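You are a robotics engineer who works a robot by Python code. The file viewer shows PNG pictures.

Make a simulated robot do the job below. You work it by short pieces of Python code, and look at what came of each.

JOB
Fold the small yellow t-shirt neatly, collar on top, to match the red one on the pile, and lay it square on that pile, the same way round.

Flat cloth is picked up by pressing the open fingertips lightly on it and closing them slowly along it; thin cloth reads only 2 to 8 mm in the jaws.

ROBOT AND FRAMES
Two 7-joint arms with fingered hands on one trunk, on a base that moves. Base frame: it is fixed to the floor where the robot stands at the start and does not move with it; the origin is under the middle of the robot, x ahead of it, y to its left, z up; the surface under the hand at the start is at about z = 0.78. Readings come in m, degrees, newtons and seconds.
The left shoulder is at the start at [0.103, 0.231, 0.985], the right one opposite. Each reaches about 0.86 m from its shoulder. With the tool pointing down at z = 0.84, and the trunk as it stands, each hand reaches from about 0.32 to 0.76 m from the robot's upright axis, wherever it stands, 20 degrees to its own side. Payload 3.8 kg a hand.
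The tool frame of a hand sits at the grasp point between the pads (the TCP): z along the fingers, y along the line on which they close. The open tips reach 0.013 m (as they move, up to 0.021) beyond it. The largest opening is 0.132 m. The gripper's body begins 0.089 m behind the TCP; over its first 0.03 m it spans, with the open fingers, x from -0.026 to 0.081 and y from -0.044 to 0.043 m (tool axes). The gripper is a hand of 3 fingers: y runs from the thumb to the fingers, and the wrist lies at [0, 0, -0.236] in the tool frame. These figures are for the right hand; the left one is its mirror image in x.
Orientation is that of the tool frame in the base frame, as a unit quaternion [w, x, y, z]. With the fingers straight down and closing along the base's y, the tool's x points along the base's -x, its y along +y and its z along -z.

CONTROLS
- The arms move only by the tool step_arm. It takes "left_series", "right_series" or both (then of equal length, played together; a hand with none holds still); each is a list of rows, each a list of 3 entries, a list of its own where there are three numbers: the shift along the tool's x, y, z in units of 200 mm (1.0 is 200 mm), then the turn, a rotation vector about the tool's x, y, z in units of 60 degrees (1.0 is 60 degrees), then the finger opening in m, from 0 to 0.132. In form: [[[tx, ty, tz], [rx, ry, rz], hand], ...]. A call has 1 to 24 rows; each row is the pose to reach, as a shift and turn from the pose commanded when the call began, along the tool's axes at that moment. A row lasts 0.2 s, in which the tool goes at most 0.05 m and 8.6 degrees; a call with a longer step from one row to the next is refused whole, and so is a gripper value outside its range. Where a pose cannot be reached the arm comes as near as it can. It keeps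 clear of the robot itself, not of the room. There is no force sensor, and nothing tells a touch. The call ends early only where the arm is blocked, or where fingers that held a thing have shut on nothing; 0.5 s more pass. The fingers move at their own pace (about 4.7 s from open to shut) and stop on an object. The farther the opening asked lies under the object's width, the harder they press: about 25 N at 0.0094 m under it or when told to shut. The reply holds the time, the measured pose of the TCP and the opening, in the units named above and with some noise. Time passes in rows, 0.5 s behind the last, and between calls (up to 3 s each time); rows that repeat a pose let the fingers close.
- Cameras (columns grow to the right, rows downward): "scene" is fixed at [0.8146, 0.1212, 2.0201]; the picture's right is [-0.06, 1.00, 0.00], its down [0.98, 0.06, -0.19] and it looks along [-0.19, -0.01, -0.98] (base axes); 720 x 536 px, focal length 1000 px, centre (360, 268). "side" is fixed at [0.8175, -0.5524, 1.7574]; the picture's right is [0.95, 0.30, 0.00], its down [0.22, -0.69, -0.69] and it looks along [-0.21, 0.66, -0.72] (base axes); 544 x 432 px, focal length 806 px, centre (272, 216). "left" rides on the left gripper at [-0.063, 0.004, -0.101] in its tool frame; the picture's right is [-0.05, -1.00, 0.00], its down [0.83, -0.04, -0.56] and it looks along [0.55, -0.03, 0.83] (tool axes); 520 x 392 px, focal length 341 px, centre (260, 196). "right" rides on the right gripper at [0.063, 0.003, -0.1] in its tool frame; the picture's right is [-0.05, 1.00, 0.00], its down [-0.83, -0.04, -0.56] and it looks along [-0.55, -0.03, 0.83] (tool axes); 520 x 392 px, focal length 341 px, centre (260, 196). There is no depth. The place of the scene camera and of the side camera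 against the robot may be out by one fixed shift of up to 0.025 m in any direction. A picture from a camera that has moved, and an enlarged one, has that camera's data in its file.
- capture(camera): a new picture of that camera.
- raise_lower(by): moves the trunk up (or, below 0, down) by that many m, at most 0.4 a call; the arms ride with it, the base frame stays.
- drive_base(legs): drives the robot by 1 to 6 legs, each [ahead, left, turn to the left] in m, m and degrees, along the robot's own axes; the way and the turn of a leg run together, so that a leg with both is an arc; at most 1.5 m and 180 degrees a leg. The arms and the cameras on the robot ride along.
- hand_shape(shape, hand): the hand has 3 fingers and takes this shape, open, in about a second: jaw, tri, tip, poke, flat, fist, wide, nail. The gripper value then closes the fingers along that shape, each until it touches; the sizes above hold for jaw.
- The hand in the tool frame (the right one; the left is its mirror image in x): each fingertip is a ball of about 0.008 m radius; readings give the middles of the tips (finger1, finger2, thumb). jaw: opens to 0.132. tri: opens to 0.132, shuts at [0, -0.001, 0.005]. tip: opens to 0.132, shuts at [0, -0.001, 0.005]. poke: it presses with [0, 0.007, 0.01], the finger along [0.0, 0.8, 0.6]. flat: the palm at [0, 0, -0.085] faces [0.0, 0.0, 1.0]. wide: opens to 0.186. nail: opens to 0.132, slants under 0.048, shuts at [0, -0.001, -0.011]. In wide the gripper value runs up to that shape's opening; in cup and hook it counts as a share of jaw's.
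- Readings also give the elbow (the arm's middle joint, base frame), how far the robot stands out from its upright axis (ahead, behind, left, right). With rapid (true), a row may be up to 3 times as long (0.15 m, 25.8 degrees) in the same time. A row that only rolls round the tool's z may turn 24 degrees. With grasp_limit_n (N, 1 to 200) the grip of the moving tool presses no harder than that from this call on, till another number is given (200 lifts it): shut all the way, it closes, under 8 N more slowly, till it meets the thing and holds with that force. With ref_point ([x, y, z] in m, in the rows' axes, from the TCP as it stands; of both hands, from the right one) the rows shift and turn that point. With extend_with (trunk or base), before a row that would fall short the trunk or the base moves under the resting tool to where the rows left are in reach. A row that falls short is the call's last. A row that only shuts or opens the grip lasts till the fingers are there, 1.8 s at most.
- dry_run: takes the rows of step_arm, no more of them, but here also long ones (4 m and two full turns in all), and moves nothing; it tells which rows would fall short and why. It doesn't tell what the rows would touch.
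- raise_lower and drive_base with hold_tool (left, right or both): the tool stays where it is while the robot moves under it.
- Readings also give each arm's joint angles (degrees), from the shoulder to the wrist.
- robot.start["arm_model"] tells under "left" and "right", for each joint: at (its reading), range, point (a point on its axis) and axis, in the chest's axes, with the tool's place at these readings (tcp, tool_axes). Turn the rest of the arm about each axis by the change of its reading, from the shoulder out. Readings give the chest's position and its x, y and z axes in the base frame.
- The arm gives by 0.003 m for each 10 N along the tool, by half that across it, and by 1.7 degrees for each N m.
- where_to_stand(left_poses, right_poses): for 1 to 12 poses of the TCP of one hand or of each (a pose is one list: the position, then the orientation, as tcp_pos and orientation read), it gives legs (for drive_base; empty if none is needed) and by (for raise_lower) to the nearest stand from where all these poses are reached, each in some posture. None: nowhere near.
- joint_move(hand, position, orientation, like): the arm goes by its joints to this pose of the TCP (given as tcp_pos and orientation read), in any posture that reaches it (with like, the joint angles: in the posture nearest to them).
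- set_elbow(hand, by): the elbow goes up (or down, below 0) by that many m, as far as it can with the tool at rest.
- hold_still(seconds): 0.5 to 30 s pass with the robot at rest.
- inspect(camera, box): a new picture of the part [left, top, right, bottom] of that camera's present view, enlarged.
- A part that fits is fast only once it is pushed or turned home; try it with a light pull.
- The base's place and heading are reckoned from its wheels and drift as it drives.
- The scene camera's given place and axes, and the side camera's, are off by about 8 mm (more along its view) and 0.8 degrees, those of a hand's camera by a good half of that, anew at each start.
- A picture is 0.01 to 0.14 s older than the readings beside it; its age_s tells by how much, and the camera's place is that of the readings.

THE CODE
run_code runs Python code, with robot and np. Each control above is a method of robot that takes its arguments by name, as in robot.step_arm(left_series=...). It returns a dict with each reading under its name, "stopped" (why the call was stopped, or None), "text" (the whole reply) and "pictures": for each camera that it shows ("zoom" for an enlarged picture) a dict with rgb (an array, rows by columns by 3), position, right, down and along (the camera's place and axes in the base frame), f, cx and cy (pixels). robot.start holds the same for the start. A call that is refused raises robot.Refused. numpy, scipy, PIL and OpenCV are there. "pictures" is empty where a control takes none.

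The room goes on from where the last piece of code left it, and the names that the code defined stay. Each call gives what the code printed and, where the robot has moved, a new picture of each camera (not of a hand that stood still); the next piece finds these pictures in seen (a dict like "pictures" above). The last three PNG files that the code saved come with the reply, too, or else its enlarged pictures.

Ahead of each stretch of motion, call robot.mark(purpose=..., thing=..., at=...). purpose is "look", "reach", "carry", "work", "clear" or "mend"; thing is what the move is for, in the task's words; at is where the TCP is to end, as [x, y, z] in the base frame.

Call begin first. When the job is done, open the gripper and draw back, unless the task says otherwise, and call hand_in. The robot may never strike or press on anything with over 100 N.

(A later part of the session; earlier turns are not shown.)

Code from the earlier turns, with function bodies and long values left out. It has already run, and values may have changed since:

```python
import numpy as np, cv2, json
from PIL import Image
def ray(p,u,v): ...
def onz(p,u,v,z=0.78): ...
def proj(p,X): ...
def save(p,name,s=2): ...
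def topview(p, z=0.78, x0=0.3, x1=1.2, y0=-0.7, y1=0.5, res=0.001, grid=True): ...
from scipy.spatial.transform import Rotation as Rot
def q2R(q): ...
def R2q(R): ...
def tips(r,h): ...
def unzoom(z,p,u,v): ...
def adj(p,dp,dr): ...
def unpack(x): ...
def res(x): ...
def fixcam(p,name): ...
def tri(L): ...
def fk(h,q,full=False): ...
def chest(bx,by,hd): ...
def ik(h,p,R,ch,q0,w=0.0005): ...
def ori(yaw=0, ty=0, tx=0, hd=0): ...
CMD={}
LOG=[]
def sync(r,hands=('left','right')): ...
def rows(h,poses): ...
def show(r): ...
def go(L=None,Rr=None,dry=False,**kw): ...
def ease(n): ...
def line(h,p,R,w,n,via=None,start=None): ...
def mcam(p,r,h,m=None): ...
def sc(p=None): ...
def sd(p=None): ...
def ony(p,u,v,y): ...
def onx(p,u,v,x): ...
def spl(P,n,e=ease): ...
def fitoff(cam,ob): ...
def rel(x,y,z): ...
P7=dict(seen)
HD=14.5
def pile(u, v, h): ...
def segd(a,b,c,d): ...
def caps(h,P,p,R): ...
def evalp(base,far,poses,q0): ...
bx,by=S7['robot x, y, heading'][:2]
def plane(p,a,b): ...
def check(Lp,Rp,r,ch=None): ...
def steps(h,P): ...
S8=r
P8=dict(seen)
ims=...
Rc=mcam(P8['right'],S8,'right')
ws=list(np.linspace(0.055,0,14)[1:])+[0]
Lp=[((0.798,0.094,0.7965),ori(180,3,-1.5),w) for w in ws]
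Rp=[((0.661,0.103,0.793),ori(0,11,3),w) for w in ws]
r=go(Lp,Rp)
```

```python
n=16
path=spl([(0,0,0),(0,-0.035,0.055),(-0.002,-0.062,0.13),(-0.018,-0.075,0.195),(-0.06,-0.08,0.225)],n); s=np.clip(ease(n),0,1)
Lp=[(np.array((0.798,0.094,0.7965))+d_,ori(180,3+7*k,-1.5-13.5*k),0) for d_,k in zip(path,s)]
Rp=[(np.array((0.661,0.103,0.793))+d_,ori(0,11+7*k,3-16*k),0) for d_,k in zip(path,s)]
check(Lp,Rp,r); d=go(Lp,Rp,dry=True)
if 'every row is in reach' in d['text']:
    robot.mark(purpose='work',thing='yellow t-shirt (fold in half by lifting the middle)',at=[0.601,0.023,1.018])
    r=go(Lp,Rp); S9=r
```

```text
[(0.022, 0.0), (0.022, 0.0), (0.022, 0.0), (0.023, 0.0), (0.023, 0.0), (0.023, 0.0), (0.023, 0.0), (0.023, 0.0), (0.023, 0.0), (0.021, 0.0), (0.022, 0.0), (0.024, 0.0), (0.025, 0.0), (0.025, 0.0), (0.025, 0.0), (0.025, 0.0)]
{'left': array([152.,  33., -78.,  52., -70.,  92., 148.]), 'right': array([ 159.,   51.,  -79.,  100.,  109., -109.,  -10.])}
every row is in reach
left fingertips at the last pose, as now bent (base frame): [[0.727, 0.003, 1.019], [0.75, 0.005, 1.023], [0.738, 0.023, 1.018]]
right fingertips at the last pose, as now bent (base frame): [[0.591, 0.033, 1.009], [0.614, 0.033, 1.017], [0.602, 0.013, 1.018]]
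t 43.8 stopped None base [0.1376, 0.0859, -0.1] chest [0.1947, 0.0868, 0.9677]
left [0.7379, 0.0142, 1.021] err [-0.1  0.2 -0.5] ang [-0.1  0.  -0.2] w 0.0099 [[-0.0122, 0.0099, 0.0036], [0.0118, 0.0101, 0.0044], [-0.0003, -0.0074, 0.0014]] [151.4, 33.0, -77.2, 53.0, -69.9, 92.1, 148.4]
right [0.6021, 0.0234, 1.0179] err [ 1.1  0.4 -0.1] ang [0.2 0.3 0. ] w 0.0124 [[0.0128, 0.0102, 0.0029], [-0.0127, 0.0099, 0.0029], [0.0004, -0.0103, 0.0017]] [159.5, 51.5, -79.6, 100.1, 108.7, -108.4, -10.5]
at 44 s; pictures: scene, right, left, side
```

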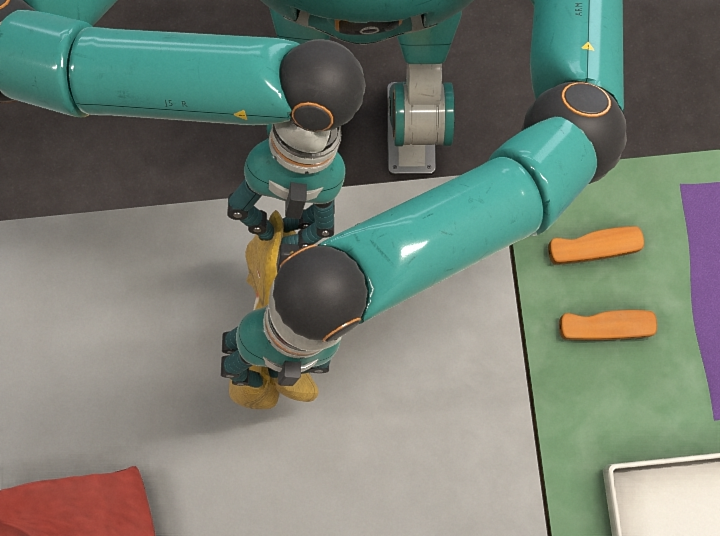

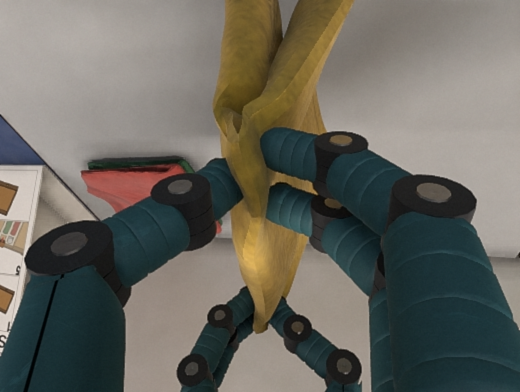

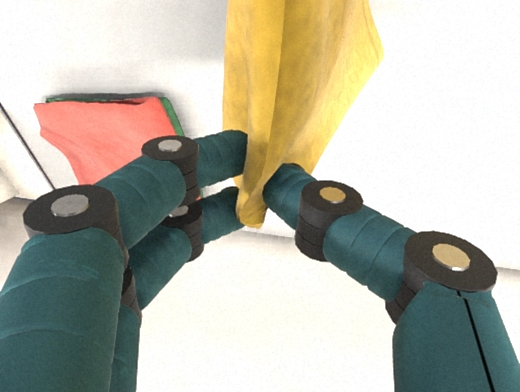

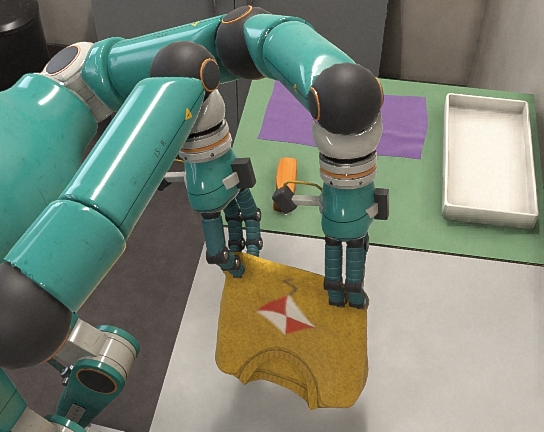

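```python
P9=dict(seen)
za=robot.inspect(camera='side',box=[190,230,400,425])['pictures']['zoom']; save(za,'a.png',2)
zb=robot.inspect(camera='scene',box=[180,190,380,430])['pictures']['zoom']; save(zb,'b.png',1.6)
A=sd(za)
```

```text
at 45 s; pictures: a.png, b.png
```

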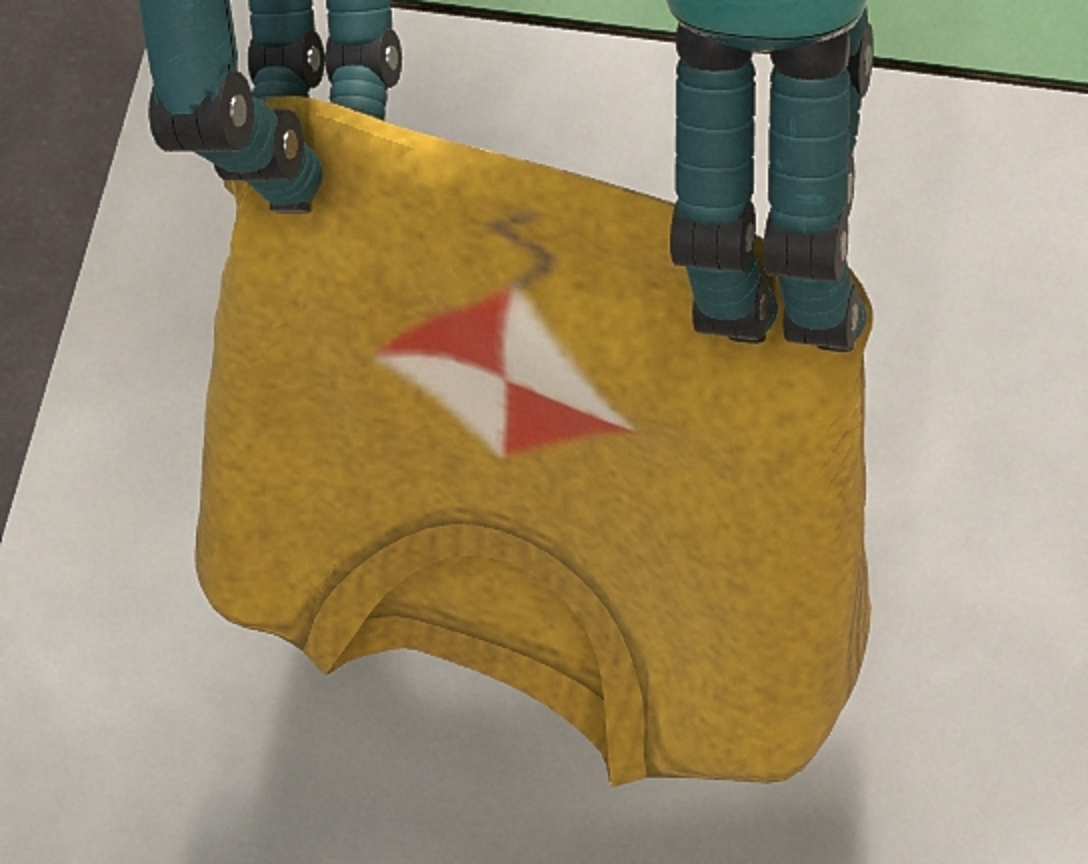

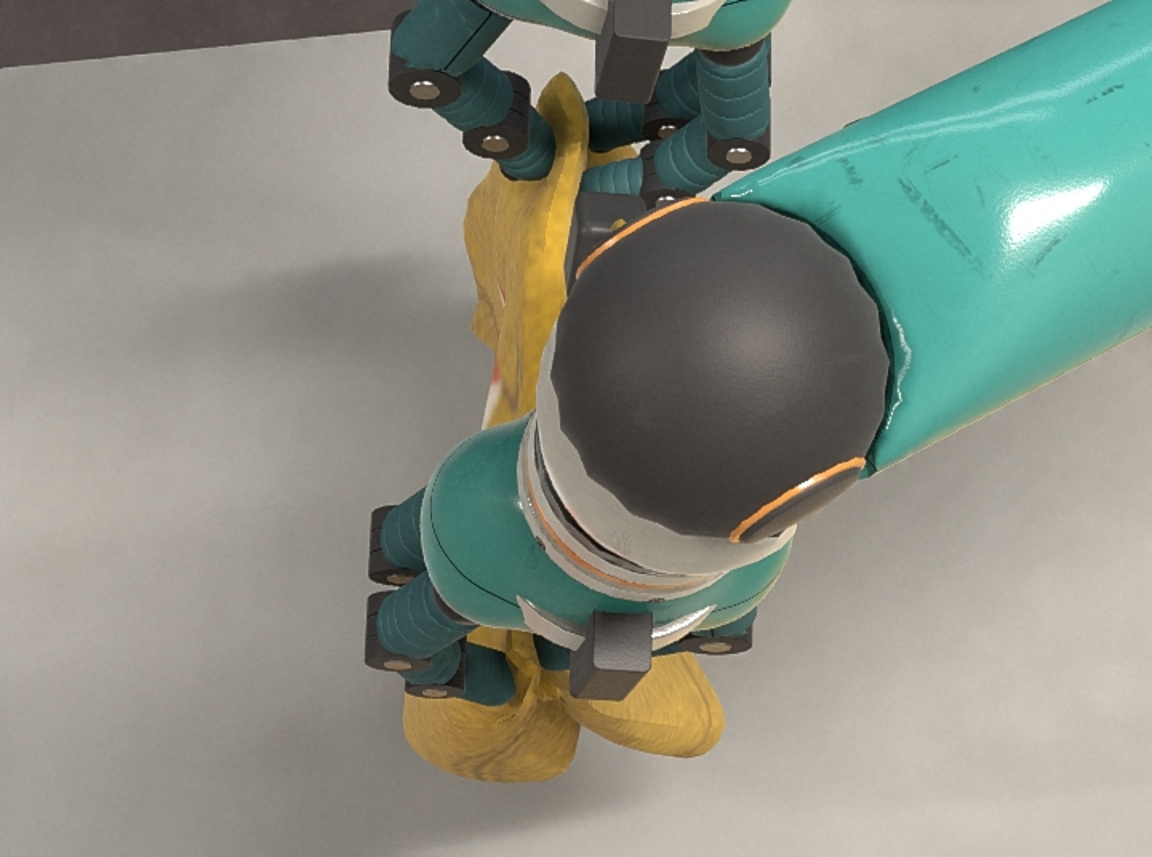

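```python
robot.mark(purpose='carry',thing='yellow t-shirt',at=[0.602,0.023,1.018])
r=robot.raise_lower(by=0.12,hold_tool='both'); LOG.append(r); show(r); print(r['text'][-520:]); S10=r
```

```text
t 47.0 stopped None base [0.1376, 0.0859, -0.1] chest [0.1728, 0.0869, 1.0811]
left [0.7386, 0.0141, 1.0204] err [ 0.6  0.1 -1.1] ang [-0.1  0.3 -0.1] w 0.0099 [[-0.0122, 0.0099, 0.0036], [0.0118, 0.0101, 0.0044], [-0.0003, -0.0074, 0.0014]] [134.6, 33.9, -83.9, 63.4, -70.3, 77.4, 150.3]
right [0.6019, 0.0233, 1.0171] err [ 0.9  0.3 -0.9] ang [ 0.1 -0.1 -0.1] w 0.0124 [[0.0128, 0.0102, 0.0029], [-0.0127, 0.0099, 0.0029], [0.0004, -0.0103, 0.0017]] [143.4, 50.1, -88.0, 109.9, 100.5, -93.9, -4.7]
0.017, 0.981, -0.111]
right_width: 0.0124
right_shape: jaw
right_fingertips: [[0.0128, 0.0102, 0.0029], [-0.0127, 0.0099, 0.0029], [0.0004, -0.0103, 0.0017]]
right_joint angles: [143.4, 50.1, -88.0, 109.9, 100.5, -93.9, -4.7]
right_elbow: [0.4862, -0.2211, 1.2618]
trunk travel left (down, up): [-0.382, 0.099]
robot x, y, heading: [0.1376, 0.0859, -0.1]
stands out: [0.63, 0.28, 0.31, 0.37]
chest position: [0.1728, 0.0869, 1.0811]
chest axes: [[0.8983, -0.0017, -0.4395], [0.0019, 1.0, 0.0], [0.4395, -0.0009, 0.8983]]
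at 47 s; pictures: scene, side
```

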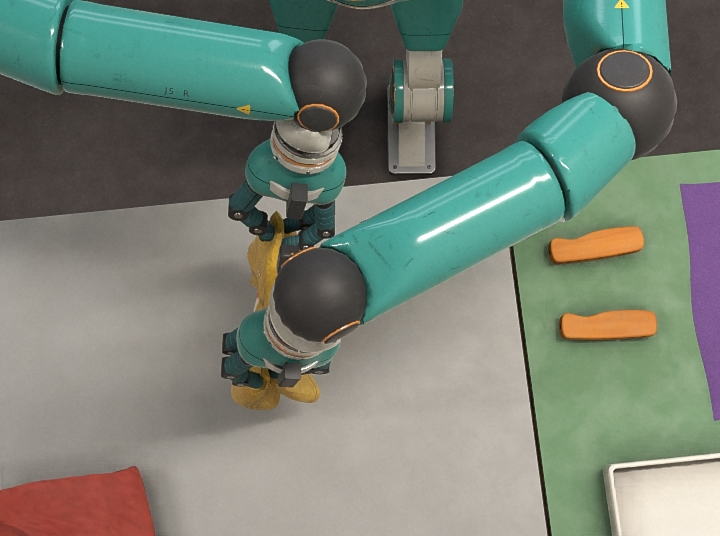

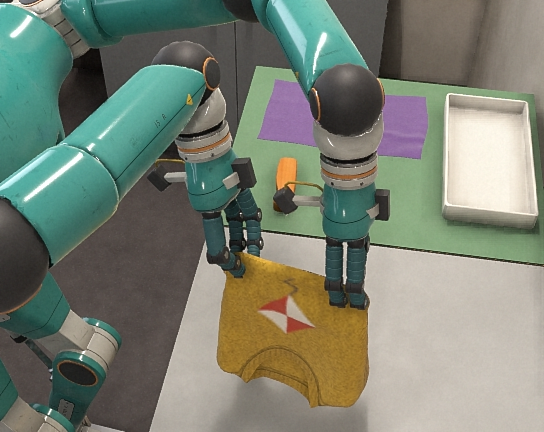

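```python
zz=robot.inspect(camera='side',box=[0,60,200,330])['pictures']['zoom']; A=sd(zz)
im=np.ascontiguousarray(np.asarray(zz['rgb']).astype(np.uint8)); im=cv2.resize(im,None,fx=2,fy=2,interpolation=cv2.INTER_CUBIC)
for dx in (0.05,0.10,0.15,0.20):
    for z_ in (0.70,0.78,0.85,0.92,1.0):
        u=proj(A,(bx+dx,by,z_))*2; cv2.circle(im,(int(u[0]),int(u[1])),3,(255,0,0),-1); cv2.putText(im,'%.2f,%.2f'%(dx,z_),(int(u[0])+4,int(u[1])),0,0.42,(255,255,0),1)
Image.fromarray(im).save('a.png')
zz=robot.inspect(camera='scene',box=[250,0,480,170])['pictures']['zoom']; save(zz,'b.png',1.2)
print('belly front on scene ray',[np.round(onz(sc(),362,7,z)-[bx,by,0],3) for z in(0.75,0.8,0.85,0.9)])
def chest(bx,by,hd):
    Rz=Rot.from_euler('z',hd,degrees=True).as_matrix(); a=np.radians(26.07)
    return Rz@np.array([0.035,0,1.081])+[bx,by,0], Rz@Rot.from_euler('y',a).as_matrix()
q10={h:np.array(S10[h+'_joint angles']) for h in('left','right')}
PL=[(pile(u,0.068,h),pile(u,-0.068,h),10,18,tx,HD) for u,h,tx in[(-0.01,0.21,-22),(-0.03,0.17,-25),(0.08,0.13,-25),(0.175,0.025,-30),(0.22,0.11,-20)]]
for base in[(0.38,-0.20,0),(0.38,-0.24,0),(0.375,-0.22,-5),(0.37,-0.2,-10)]:
    print(' base',base); evalp(base,'left',PL,q10)
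```

```text
belly front on scene ray [array([0.09 , 0.001, 0.75 ]), array([0.114, 0.002, 0.8  ]), array([0.138, 0.004, 0.85 ]), array([0.162, 0.005, 0.9  ])]
 base (0.38, -0.2, 0)
   l [134, 23, -84, 42, -71, 74, 154] e0/0 r [141, 59, -92, 107, 91, -93, -32] e0/0 clear 0.024
   l [130, 22, -85, 44, -72, 67, 156] e0/0 r [138, 59, -96, 111, 86, -91, -30] e0/0 clear 0.024
   l [125, 45, -87, 76, -77, 59, 164] e0/0 r [137, 41, -95, 105, 87, -92, -17] e0/0 clear 0.024
   l [111, 60, -90, 92, -83, 43, 162] e0/0 r [130, 17, -100, 90, 82, -92, -9] e0/0 clear 0.024
   l [122, 65, -90, 93, -78, 61, 160] e0/0 r [136, 20, -90, 89, 89, -93, -11] e0/0 clear 0.024
 base (0.38, -0.24, 0)
   l [133, 31, -84, 52, -71, 73, 156] e0/0 r [142, 52, -92, 103, 92, -94, -30] e0/0 clear 0.024
   l [129, 30, -85, 54, -73, 66, 158] e0/0 r [139, 52, -95, 107, 87, -92, -28] e0/0 clear 0.024
   l [123, 51, -87, 80, -76, 59, 162] e0/0 r [138, 34, -94, 99, 88, -92, -17] e0/0 clear 0.024
   l [109, 65, -89, 93, -80, 43, 156] e0/0 r [131, 10, -100, 81, 84, -92, -11] e0/0 clear 0.024
   l [120, 70, -88, 94, -76, 61, 155] e0/0 r [137, 13, -90, 80, 90, -93, -14] e0/0 clear 0.024
 base (0.375, -0.22, -5)
   l [132, 36, -86, 56, -72, 72, 160] e0/0 r [142, 48, -92, 99, 91, -92, -35] e0/0 clear 0.024
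   l [128, 35, -86, 58, -74, 65, 162] e0/0 r [139, 49, -95, 103, 86, -90, -32] e0/0 clear 0.024
   l [123, 56, -88, 83, -78, 59, 166] e0/0 r [138, 31, -94, 96, 87, -91, -21] e0/0 clear 0.024
   l [110, 71, -91, 97, -83, 41, 161] e0/0 r [132, 7, -99, 79, 83, -90, -15] e0/0 clear 0.024
   l [120, 75, -90, 98, -78, 61, 159] e0/0 r [138, 11, -89, 78, 89, -91, -17] e0/0 clear 0.024
 base (0.37, -0.2, -10)
   l [132, 41, -87, 60, -73, 72, 163] e0/0 r [142, 44, -91, 95, 91, -90, -40] e0/0 clear 0.024
   l [128, 40, -87, 61, -75, 65, 165] e0/0 r [139, 45, -95, 98, 86, -88, -37] e0/0 clear 0.024
   l [123, 61, -89, 87, -79, 58, 169] e0/0 r [138, 28, -94, 93, 86, -89, -26] e0/0 clear 0.024
   l [110, 75, -93, 101, -85, 40, 166] e0/0 r [133, 5, -99, 77, 82, -89, -19] e0/0 clear 0.024
   l [121, 80, -91, 101, -79, 60, 163] e0/0 r [138, 8, -89, 76, 88, -90, -21] e0/0 clear 0.024
at 48 s; pictures: a.png, b.png
```

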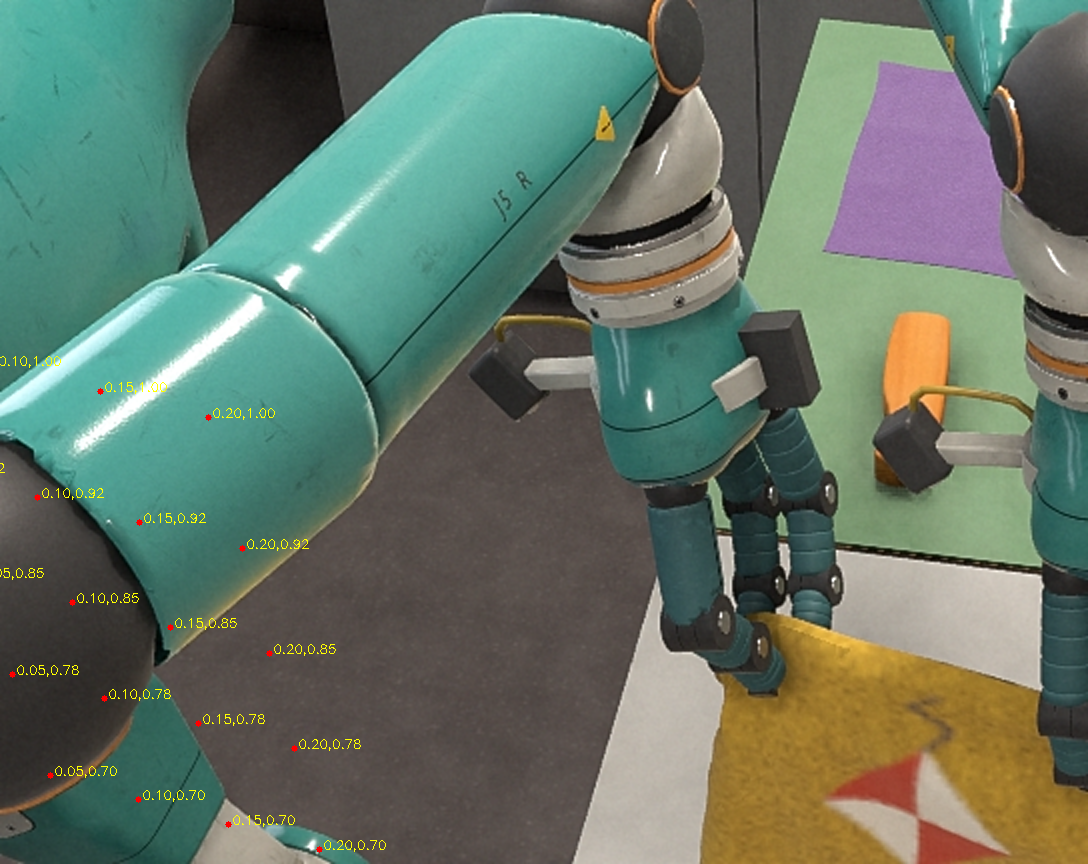

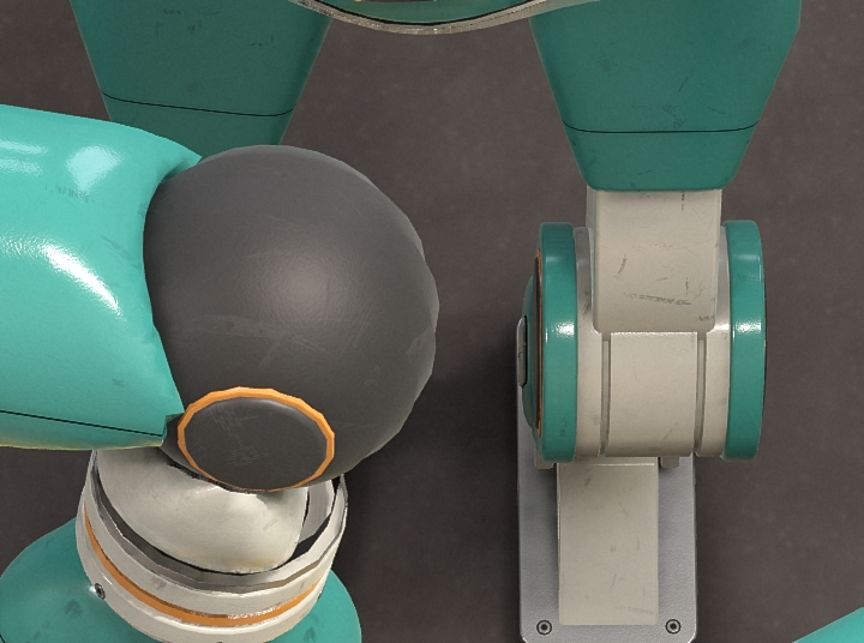

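```python
robot.mark(purpose='carry',thing='yellow t-shirt (to the pile)',at=[0.842,-0.282,1.018])
rel0={h:CMD[h][0]-np.array(S10[h+'_tcp_pos']) for h in CMD}
r=robot.drive_base(legs=[[0.24,-0.305,0]]); LOG.append(r); sync(r); show(r); S11=r; print(r['text'][:200])
```

```text
t 51.5 stopped None base [0.3787, -0.2128, 0.2] chest [0.4174, -0.2142, 1.0808]
left [0.9828, -0.2822, 1.0209] err [0. 0. 0.] ang [0. 0. 0.] w 0.0099 [[-0.0122, 0.0099, 0.0036], [0.0118, 0.0101, 0.0044], [-0.0003, -0.0074, 0.0014]] [134.7, 34.0, -83.9, 63.6, -70.3, 77.4, 150.4]
right [0.847, -0.2741, 1.0179] err [0. 0. 0.] ang [0. 0. 0.] w 0.0124 [[0.0128, 0.0102, 0.0029], [-0.0127, 0.0099, 0.0029], [0.0004, -0.0103, 0.0017]] [143.5, 50.2, -88.0, 109.9, 100.6, -93.9, -4.7]
t: 51.5
left_tcp_pos: [0.9828, -0.2822, 1.0209]
left_orientation: [0.13, 0.988, 0.015, 0.086]
left_width: 0.0099
left_shape: jaw
left_fingertips: [[-0.0122, 0.0099, 0.0036], [0.0118, 0.0101, 0.0044],
at 52 s; pictures: scene, right, left, side
```

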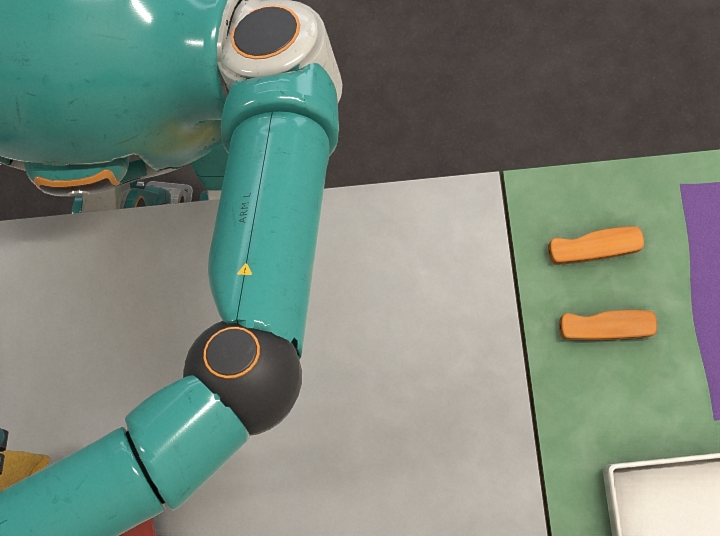

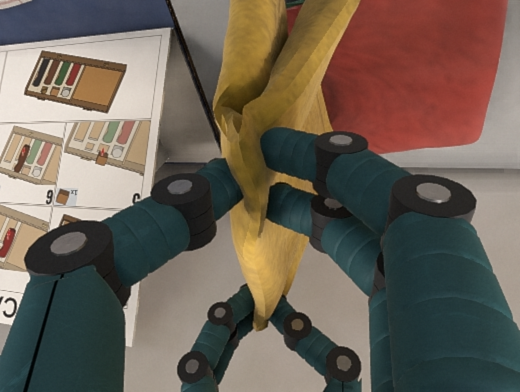

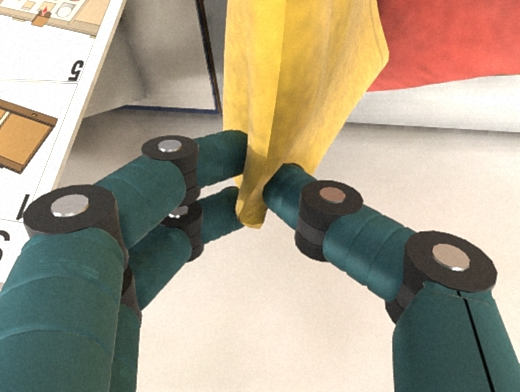

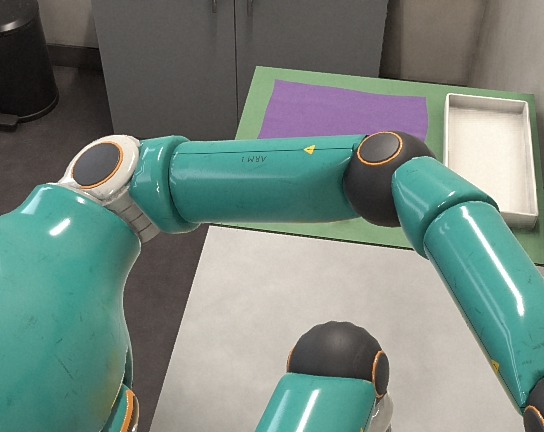

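```python
P11=dict(seen); Rc=mcam(P11['right'],S11,'right'); Lc=mcam(P11['left'],S11,'left')
ims=[]
for c in(Rc,Lc):
    im=topview(c,0.81,0.8,1.15,-0.45,-0.05,0.0007)
    poly=[(0.8488,-0.149),(1.003,-0.1059),(1.0427,-0.2696),(1.0195,-0.2987),(0.9311,-0.3243),(0.882,-0.309)]
    cv2.polylines(im,[np.array([[(y+0.45)/0.0007,(x-0.8)/0.0007] for x,y in poly]).astype(np.int32)],True,(0,0,255),1); ims.append(im)
Image.fromarray(np.hstack(ims)).save('a.png')
print('table far right corner: right cam',np.round(onz(Rc,216,160,0.779),3),'left cam',np.round(onz(Lc,219,110,0.783),3))
print('board corner',np.round(onz(Rc,170,28,0.787),3))
n1=plane(Rc,(170,28),(135,340)); n2=plane(Lc,(127,0),(57,200))
dl=np.cross(n1,n2); dl/=np.linalg.norm(dl); print(dl)
Am=np.array([n1,n2,[0,0,1.]])
for z_ in(0.79,0.9,1.0,1.05): print(np.round(np.linalg.solve(Am,[n1@Rc['position'],n2@Lc['position'],z_]),3))
print('hem far corner (left cam)',[np.round(onz(Lc,388,60,z_),3) for z_ in(0.84,0.85,0.86)])
save(P11['right'],'b.png',2); save(P11['left'],'c.png',2)
```

```text
table far right corner: right cam [ 1.1   -0.395  0.779] left cam [ 1.1   -0.388  0.783]
board corner [ 0.912 -0.411  0.787]
[-0.53175459 -0.07017025 -0.84398649]
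[ 0.867 -0.392  0.79 ]
[ 0.936 -0.383  0.9  ]
[ 0.999 -0.375  1.   ]
[ 1.03  -0.371  1.05 ]
hem far corner (left cam) [array([ 0.997, -0.233,  0.84 ]), array([ 0.993, -0.234,  0.85 ]), array([ 0.99 , -0.235,  0.86 ])]
at 52 s; pictures: a.png, b.png, c.png
```

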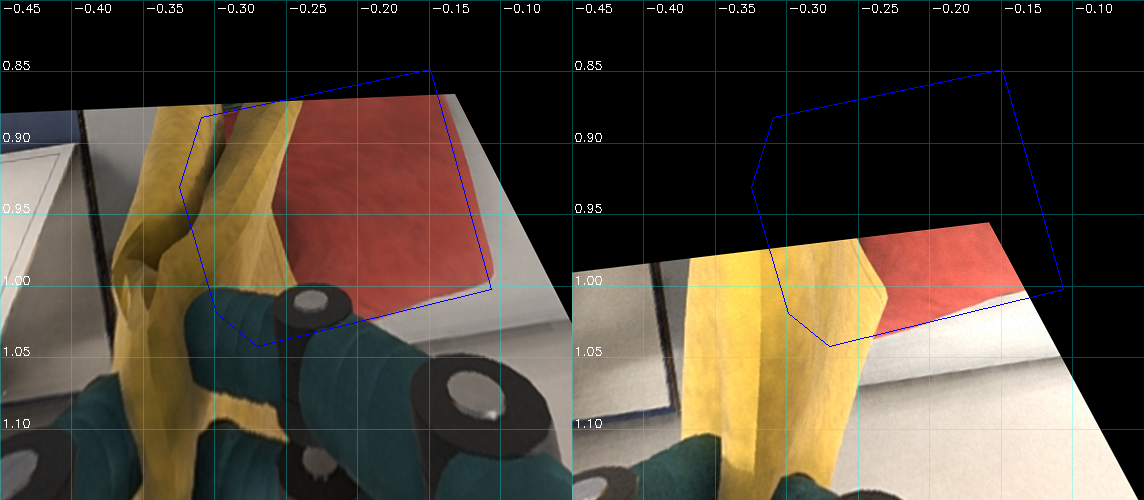

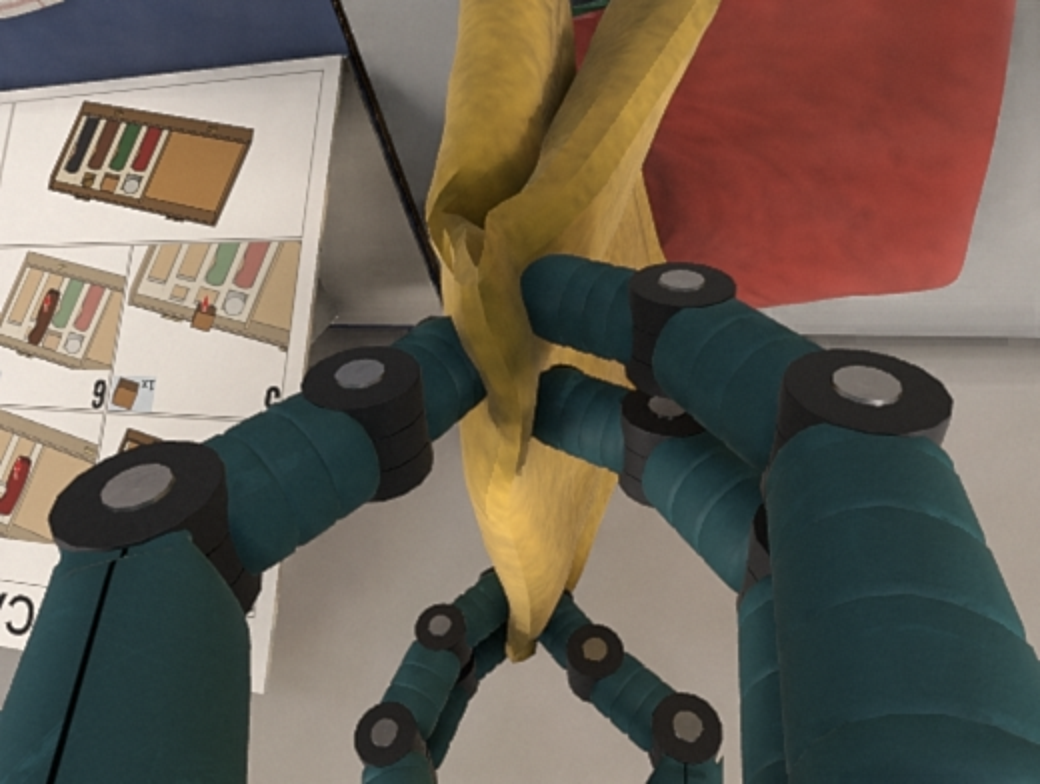

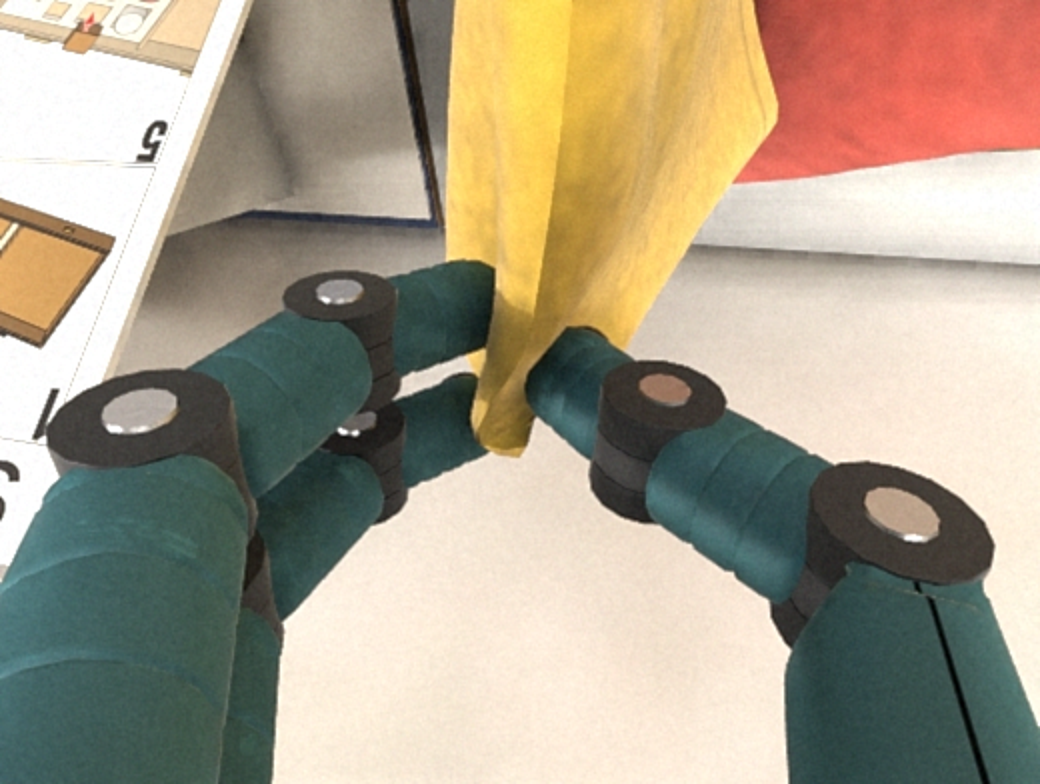

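```python
HD=13.8; U=np.array([-np.sin(np.radians(HD)),np.cos(np.radians(HD))]); V=np.array([U[1],-U[0]]); PC=np.array([0.925,-0.122])
cen0=(CMD['left'][0]+CMD['right'][0])/2; off={h:CMD[h][0]-cen0 for h in CMD}; Rs={h:CMD[h][1] for h in CMD}
u0=0.195+(cen0[:2]-PC)@U; v0=(cen0[:2]-PC)@V; h0=cen0[2]-0.812; print(u0,v0,h0)
def pair(u,v,h,yaw,lean,w=0):
    Rz=Rot.from_euler('z',yaw,degrees=True); Rx=Rot.from_euler('x',lean,degrees=True); c=pile(u,v,h)
    return {k:(c+Rz.apply(off[k]),(Rz*Rx).as_matrix()@Rs[k],w) for k in off}
YAW=HD-0.2
n=24; path=spl([(u0,v0,h0),(0.005,-0.022,0.205),(-0.026,-0.005,0.192),(-0.032,0,0.170),(-0.012,0,0.157),(0.03,0,0.147)],n)
k=np.clip(ease(n)/0.55,0,1); k=3*k**2-2*k**3
T=[pair(*p,YAW*a,-11*a) for p,a in zip(path,k)]; Lp=[t['left'] for t in T]; Rp=[t['right'] for t in T]
print(np.round([p[0] for p in Lp],3).tolist()); check(Lp,Rp,S11); d=go(Lp,Rp,dry=True)
if 'every row is in reach' in d['text']:
    robot.mark(purpose='carry',thing='yellow t-shirt (set its ends on the pile)',at=[float(x) for x in Rp[-1][0]])
    r=go(Lp,Rp); S12=r
```

```text
0.04576657011365398 -0.04705545562798273 0.20740000000000003
[[0.985, -0.284, 1.021], [0.989, -0.287, 1.021], [0.993, -0.291, 1.021], [0.997, -0.295, 1.02], [1.003, -0.298, 1.02], [1.008, -0.303, 1.02], [1.015, -0.307, 1.019], [1.021, -0.312, 1.018], [1.027, -0.316, 1.016], [1.033, -0.321, 1.013], [1.038, -0.325, 1.008], [1.042, -0.329, 1.001], [1.045, -0.331, 0.992], [1.046, -0.331, 0.984], [1.045, -0.326, 0.978], [1.044, -0.319, 0.974], [1.041, -0.311, 0.971], [1.039, -0.303, 0.968], [1.037, -0.296, 0.966], [1.036, -0.289, 0.964], [1.034, -0.283, 0.963], [1.033, -0.278, 0.962], [1.032, -0.273, 0.961], [1.031, -0.27, 0.96]]
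[(0.025, 0.0), (0.025, 0.0), (0.025, 0.0), (0.025, 0.0), (0.025, 0.0), (0.025, 0.0), (0.025, 0.0), (0.025, 0.0), (0.025, 0.0), (0.025, 0.0), (0.025, 0.0), (0.025, 0.0), (0.025, 0.0), (0.025, 0.0), (0.025, 0.0), (0.025, 0.0), (0.025, 0.0), (0.025, 0.0), (0.025, 0.0), (0.025, 0.0), (0.025, 0.0), (0.025, 0.0), (0.025, 0.0), (0.025, 0.0)]
{'left': array([127.,  38., -86.,  67., -75.,  61., 162.]), 'right': array([137.,  47., -94., 108.,  87., -92., -20.])}
every row is in reach
left fingertips at the last pose, as now bent (base frame): [[1.023, -0.284, 0.96], [1.046, -0.277, 0.963], [1.03, -0.263, 0.956]]
right fingertips at the last pose, as now bent (base frame): [[0.885, -0.29, 0.948], [0.907, -0.282, 0.955], [0.9, -0.303, 0.96]]
t 57.6 stopped None base [0.3788, -0.213, 0.2] chest [0.4173, -0.214, 1.0806]
left [1.031, -0.2701, 0.9608] err [-0.3  0.1  0.3] ang [-0.2 -0.  -0. ] w 0.0096 [[-0.0122, 0.0099, 0.0036], [0.0121, 0.0088, 0.0042], [-0.0003, -0.0074, 0.0014]] [126.5, 38.1, -85.6, 67.6, -75.0, 61.1, 162.2]
right [0.8967, -0.2941, 0.9576] err [-0.7  0.2  0.1] ang [ 0.2 -0.2 -0.2] w 0.0124 [[0.0128, 0.0102, 0.0029], [-0.0127, 0.0099, 0.0029], [0.0004, -0.0103, 0.0017]] [136.5, 47.4, -93.1, 108.4, 86.5, -92.8, -19.6]
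at 58 s; pictures: scene, right, left, side
```

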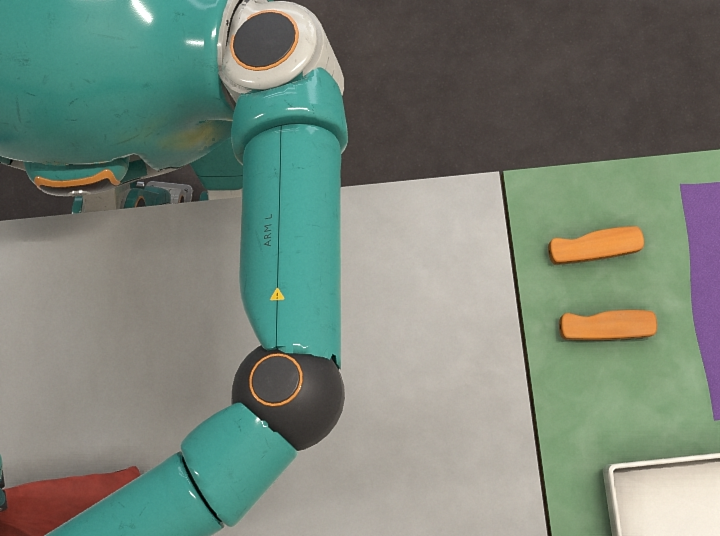

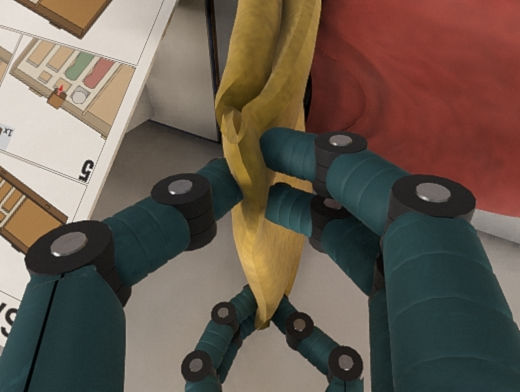

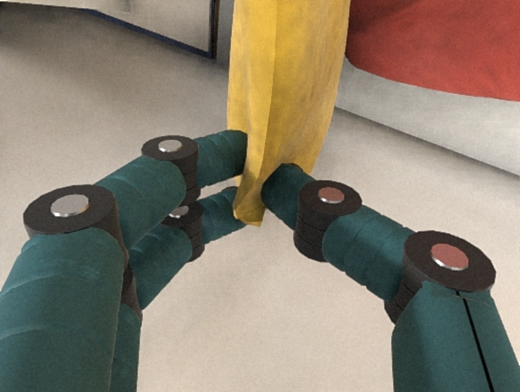

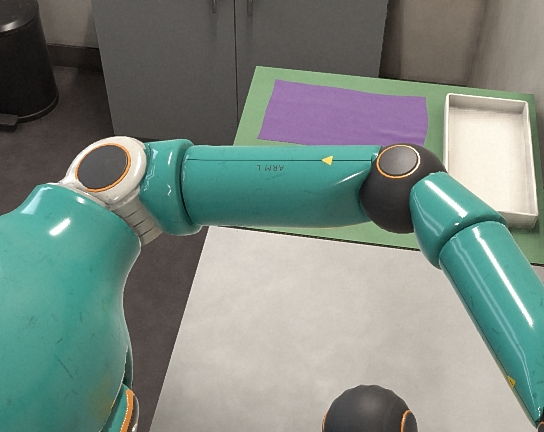

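```python
n=20; path=spl([(0.03,0,0.147),(0.072,0,0.134),(0.117,0,0.099),(0.155,0,0.060),(0.180,0,0.030)],n); k=np.clip(ease(n),0,1)
T=[pair(*p,YAW,-11-6*a) for p,a in zip(path,k)]; Lp=[t['left'] for t in T]; Rp=[t['right'] for t in T]
check(Lp,Rp,S12); d=go(Lp,Rp,dry=True)
if 'every row is in reach' in d['text']:
    robot.mark(purpose='carry',thing='yellow t-shirt (lay it on the pile)',at=[float(x) for x in Rp[-1][0]])
    r=go(Lp,Rp); S13=r
```

```text
[(0.025, 0.0), (0.025, 0.0), (0.025, 0.0), (0.025, 0.0), (0.025, 0.0), (0.025, 0.0), (0.025, 0.0), (0.025, 0.0), (0.025, 0.0), (0.025, 0.0), (0.025, 0.0), (0.025, 0.0), (0.025, 0.0), (0.025, 0.0), (0.025, 0.0), (0.025, 0.0), (0.025, 0.0), (0.025, 0.0), (0.025, 0.0), (0.025, 0.0)]
{'left': array([110.,  63., -88.,  94., -81.,  42., 158.]), 'right': array([130.,  13., -98.,  86.,  83., -93.,  -9.])}
every row is in reach
left fingertips at the last pose, as now bent (base frame): [[0.988, -0.139, 0.844], [1.01, -0.13, 0.847], [0.994, -0.118, 0.838]]
right fingertips at the last pose, as now bent (base frame): [[0.85, -0.146, 0.83], [0.871, -0.137, 0.836], [0.864, -0.158, 0.844]]
t 64.5 stopped None base [0.3788, -0.213, 0.2] chest [0.4171, -0.2141, 1.0808]
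left [0.9952, -0.1248, 0.8436] err [-0.3 -0.3  0.1] ang [-0.   0.2 -0.1] w 0.0096 [[-0.0122, 0.0099, 0.0036], [0.0121, 0.0088, 0.0042], [-0.0003, -0.0074, 0.0014]] [109.5, 63.1, -88.0, 93.4, -80.6, 42.5, 157.9]
right [0.8616, -0.1488, 0.8406] err [-0.  -0.2  0.1] ang [-0.1  0.3  0.2] w 0.0121 [[0.0128, 0.0102, 0.0029], [-0.0122, 0.0086, 0.0028], [0.0004, -0.0103, 0.0017]] [130.7, 13.2, -98.6, 86.0, 83.0, -93.2, -9.3]
at 65 s; pictures: scene, right, left, side
```

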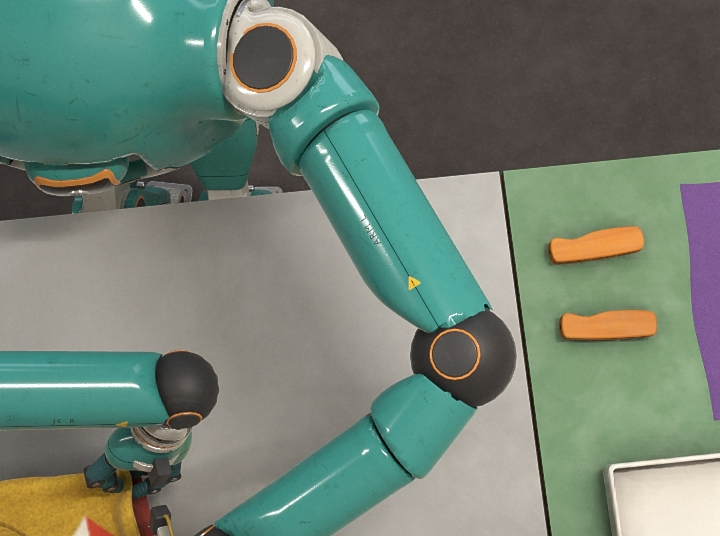

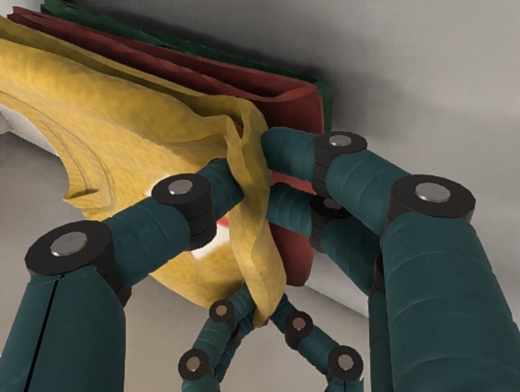

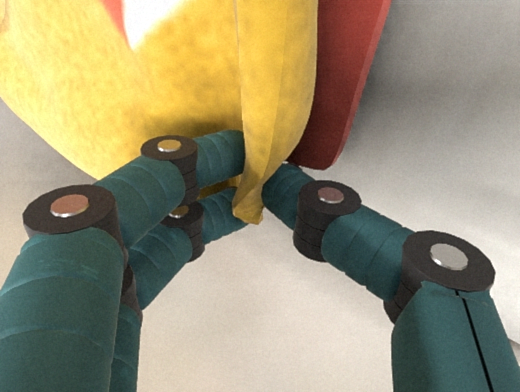

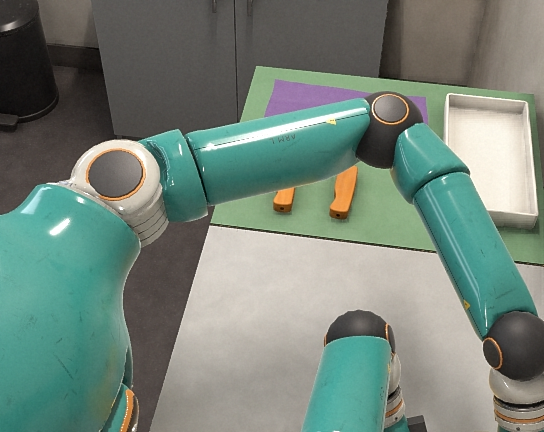

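```python
P13=dict(seen); Rc=mcam(P13['right'],S13,'right'); Lc=mcam(P13['left'],S13,'left')
poly=[(0.8488,-0.149),(1.003,-0.1059),(1.0427,-0.2696),(1.0195,-0.2987),(0.9311,-0.3243),(0.882,-0.309)]
def tv(c,z_,res=0.0005):
    im=topview(c,z_,0.8,1.1,-0.38,-0.06,res)
    cv2.polylines(im,[np.array([[(y+0.38)/res,(x-0.8)/res] for x,y in poly]).astype(np.int32)],True,(0,0,255),1); return im
z=robot.inspect(camera='scene',box=[0,400,200,536])['pictures']['zoom']
Image.fromarray(np.hstack([tv(sc(z),0.828),tv(Rc,0.828)])).save('a.png')
zr=robot.inspect(camera='right',box=[0,0,340,256])['pictures']['zoom']; save(zr,'b.png',2.4)
print('far collar tip',[np.round(onz(Rc,64,198,z_),3) for z_ in(0.815,0.825,0.835)])
```

```text
far collar tip [array([ 1.108, -0.355,  0.815]), array([ 1.069, -0.33 ,  0.825]), array([ 1.031, -0.305,  0.835])]
at 65 s; pictures: a.png, b.png
```

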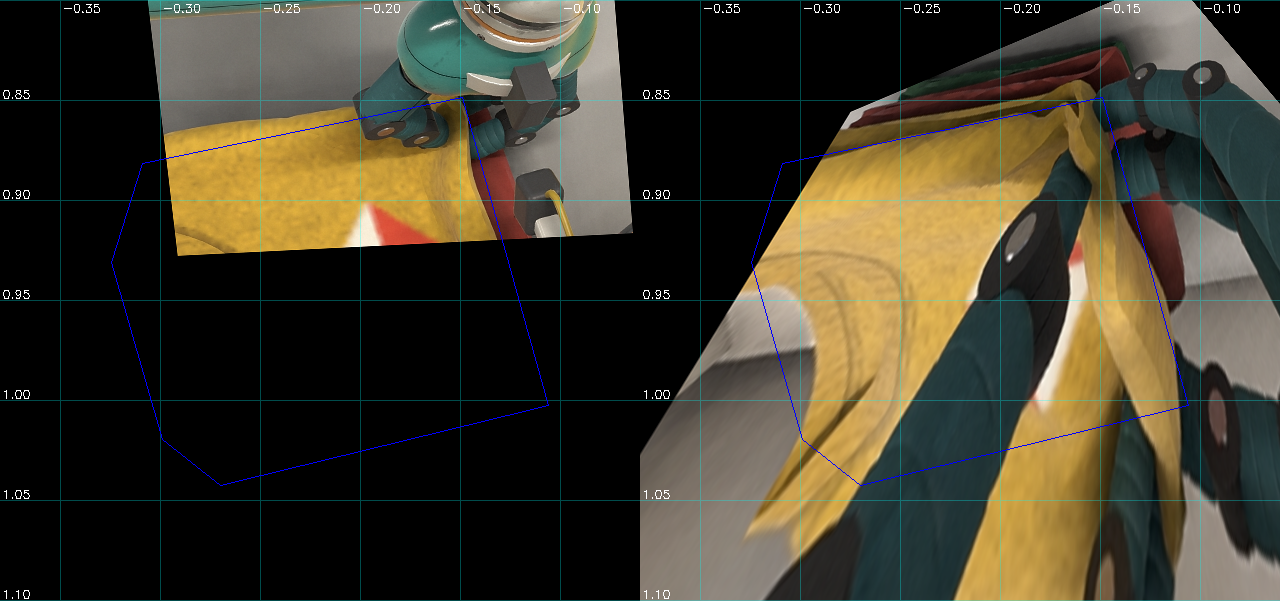

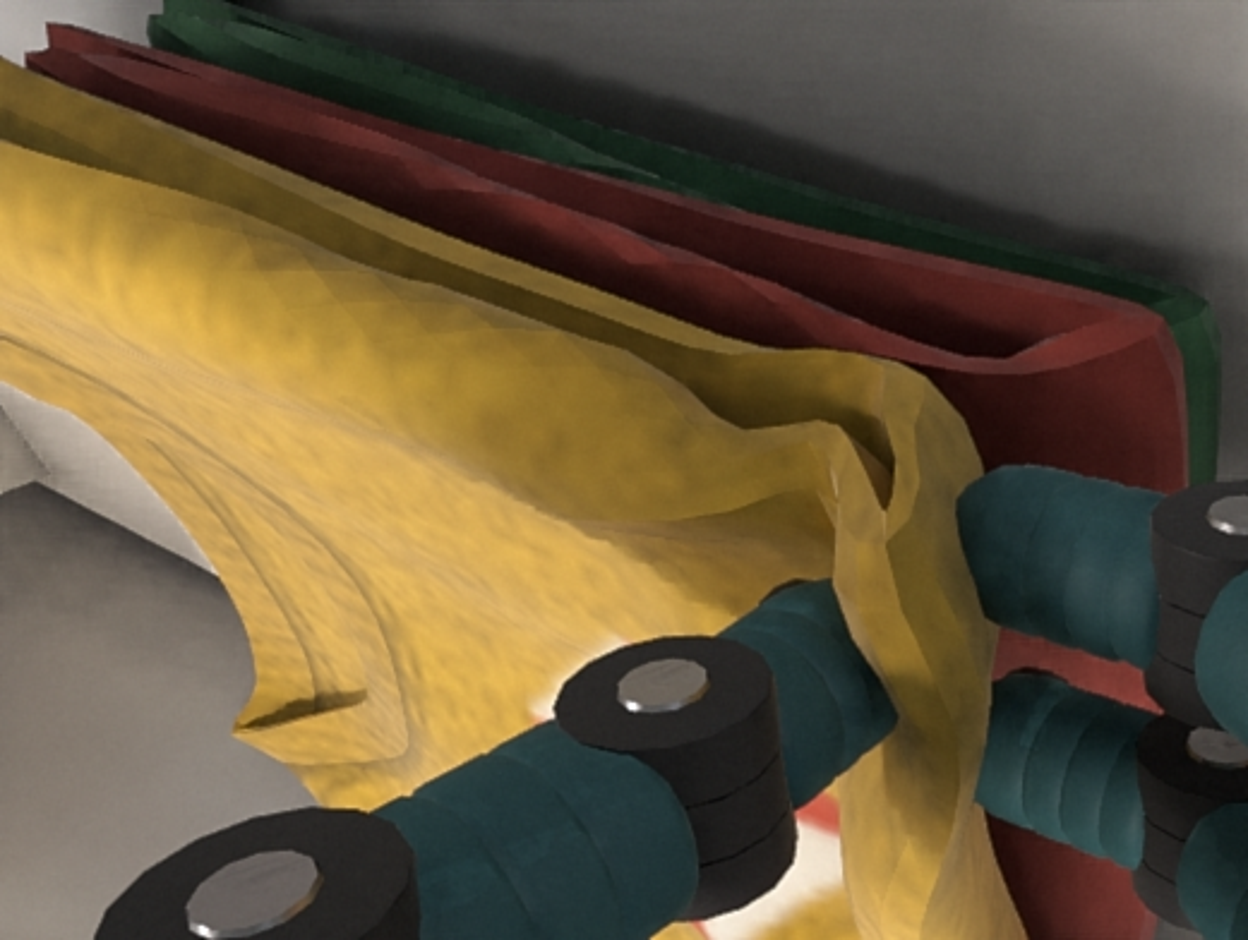

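```python
seq=[(0.182,0.029,-18,0),(0.184,0.028,-19,0),(0.184,0.028,-19,0.016),(0.185,0.029,-19,0.022),(0.186,0.030,-19,0.028),(0.188,0.032,-19,0.034),(0.192,0.037,-19,0.040),(0.198,0.046,-18,0.045),(0.206,0.059,-16,0.050),(0.214,0.075,-13,0.055),(0.221,0.091,-10,0.060),(0.225,0.103,-8,0.064)]
T=[pair(u,0,h,YAW,l,w) for u,h,l,w in seq]; Lp=[t['left'] for t in T]; Rp=[t['right'] for t in T]
d=go(Lp,Rp,dry=True)
if 'every row is in reach' in d['text']:
    robot.mark(purpose='clear',thing='yellow t-shirt',at=[float(x) for x in Rp[-1][0]])
    r=go(Lp,Rp); S14=r
```

```text
every row is in reach
left fingertips at the last pose, as now bent (base frame): [[0.977, -0.095, 0.915], [0.999, -0.087, 0.918], [0.983, -0.074, 0.912]]
right fingertips at the last pose, as now bent (base frame): [[0.839, -0.1, 0.904], [0.861, -0.093, 0.911], [0.854, -0.114, 0.915]]
t 68.0 stopped None base [0.3788, -0.213, 0.2] chest [0.4172, -0.2139, 1.0807]
left [0.9854, -0.0804, 0.9169] err [0.6 0.4 0.4] ang [ 0.  -0.1  0.1] w 0.0626 [[-0.0121, 0.0388, 0.0045], [0.012, 0.0388, 0.0064], [-0.0006, -0.0399, 0.0044]] [118.4, 68.2, -86.6, 95.0, -77.5, 58.5, 157.2]
right [0.8506, -0.1044, 0.9133] err [-0.3  0.5 -0.2] ang [ 0.  -0.1  0.2] w 0.0632 [[0.0124, 0.0393, 0.0052], [-0.0127, 0.0396, 0.0047], [0.0, -0.0406, 0.0034]] [136.0, 15.4, -89.7, 84.5, 88.4, -93.3, -11.0]
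at 68 s; pictures: scene, right, left, side
```

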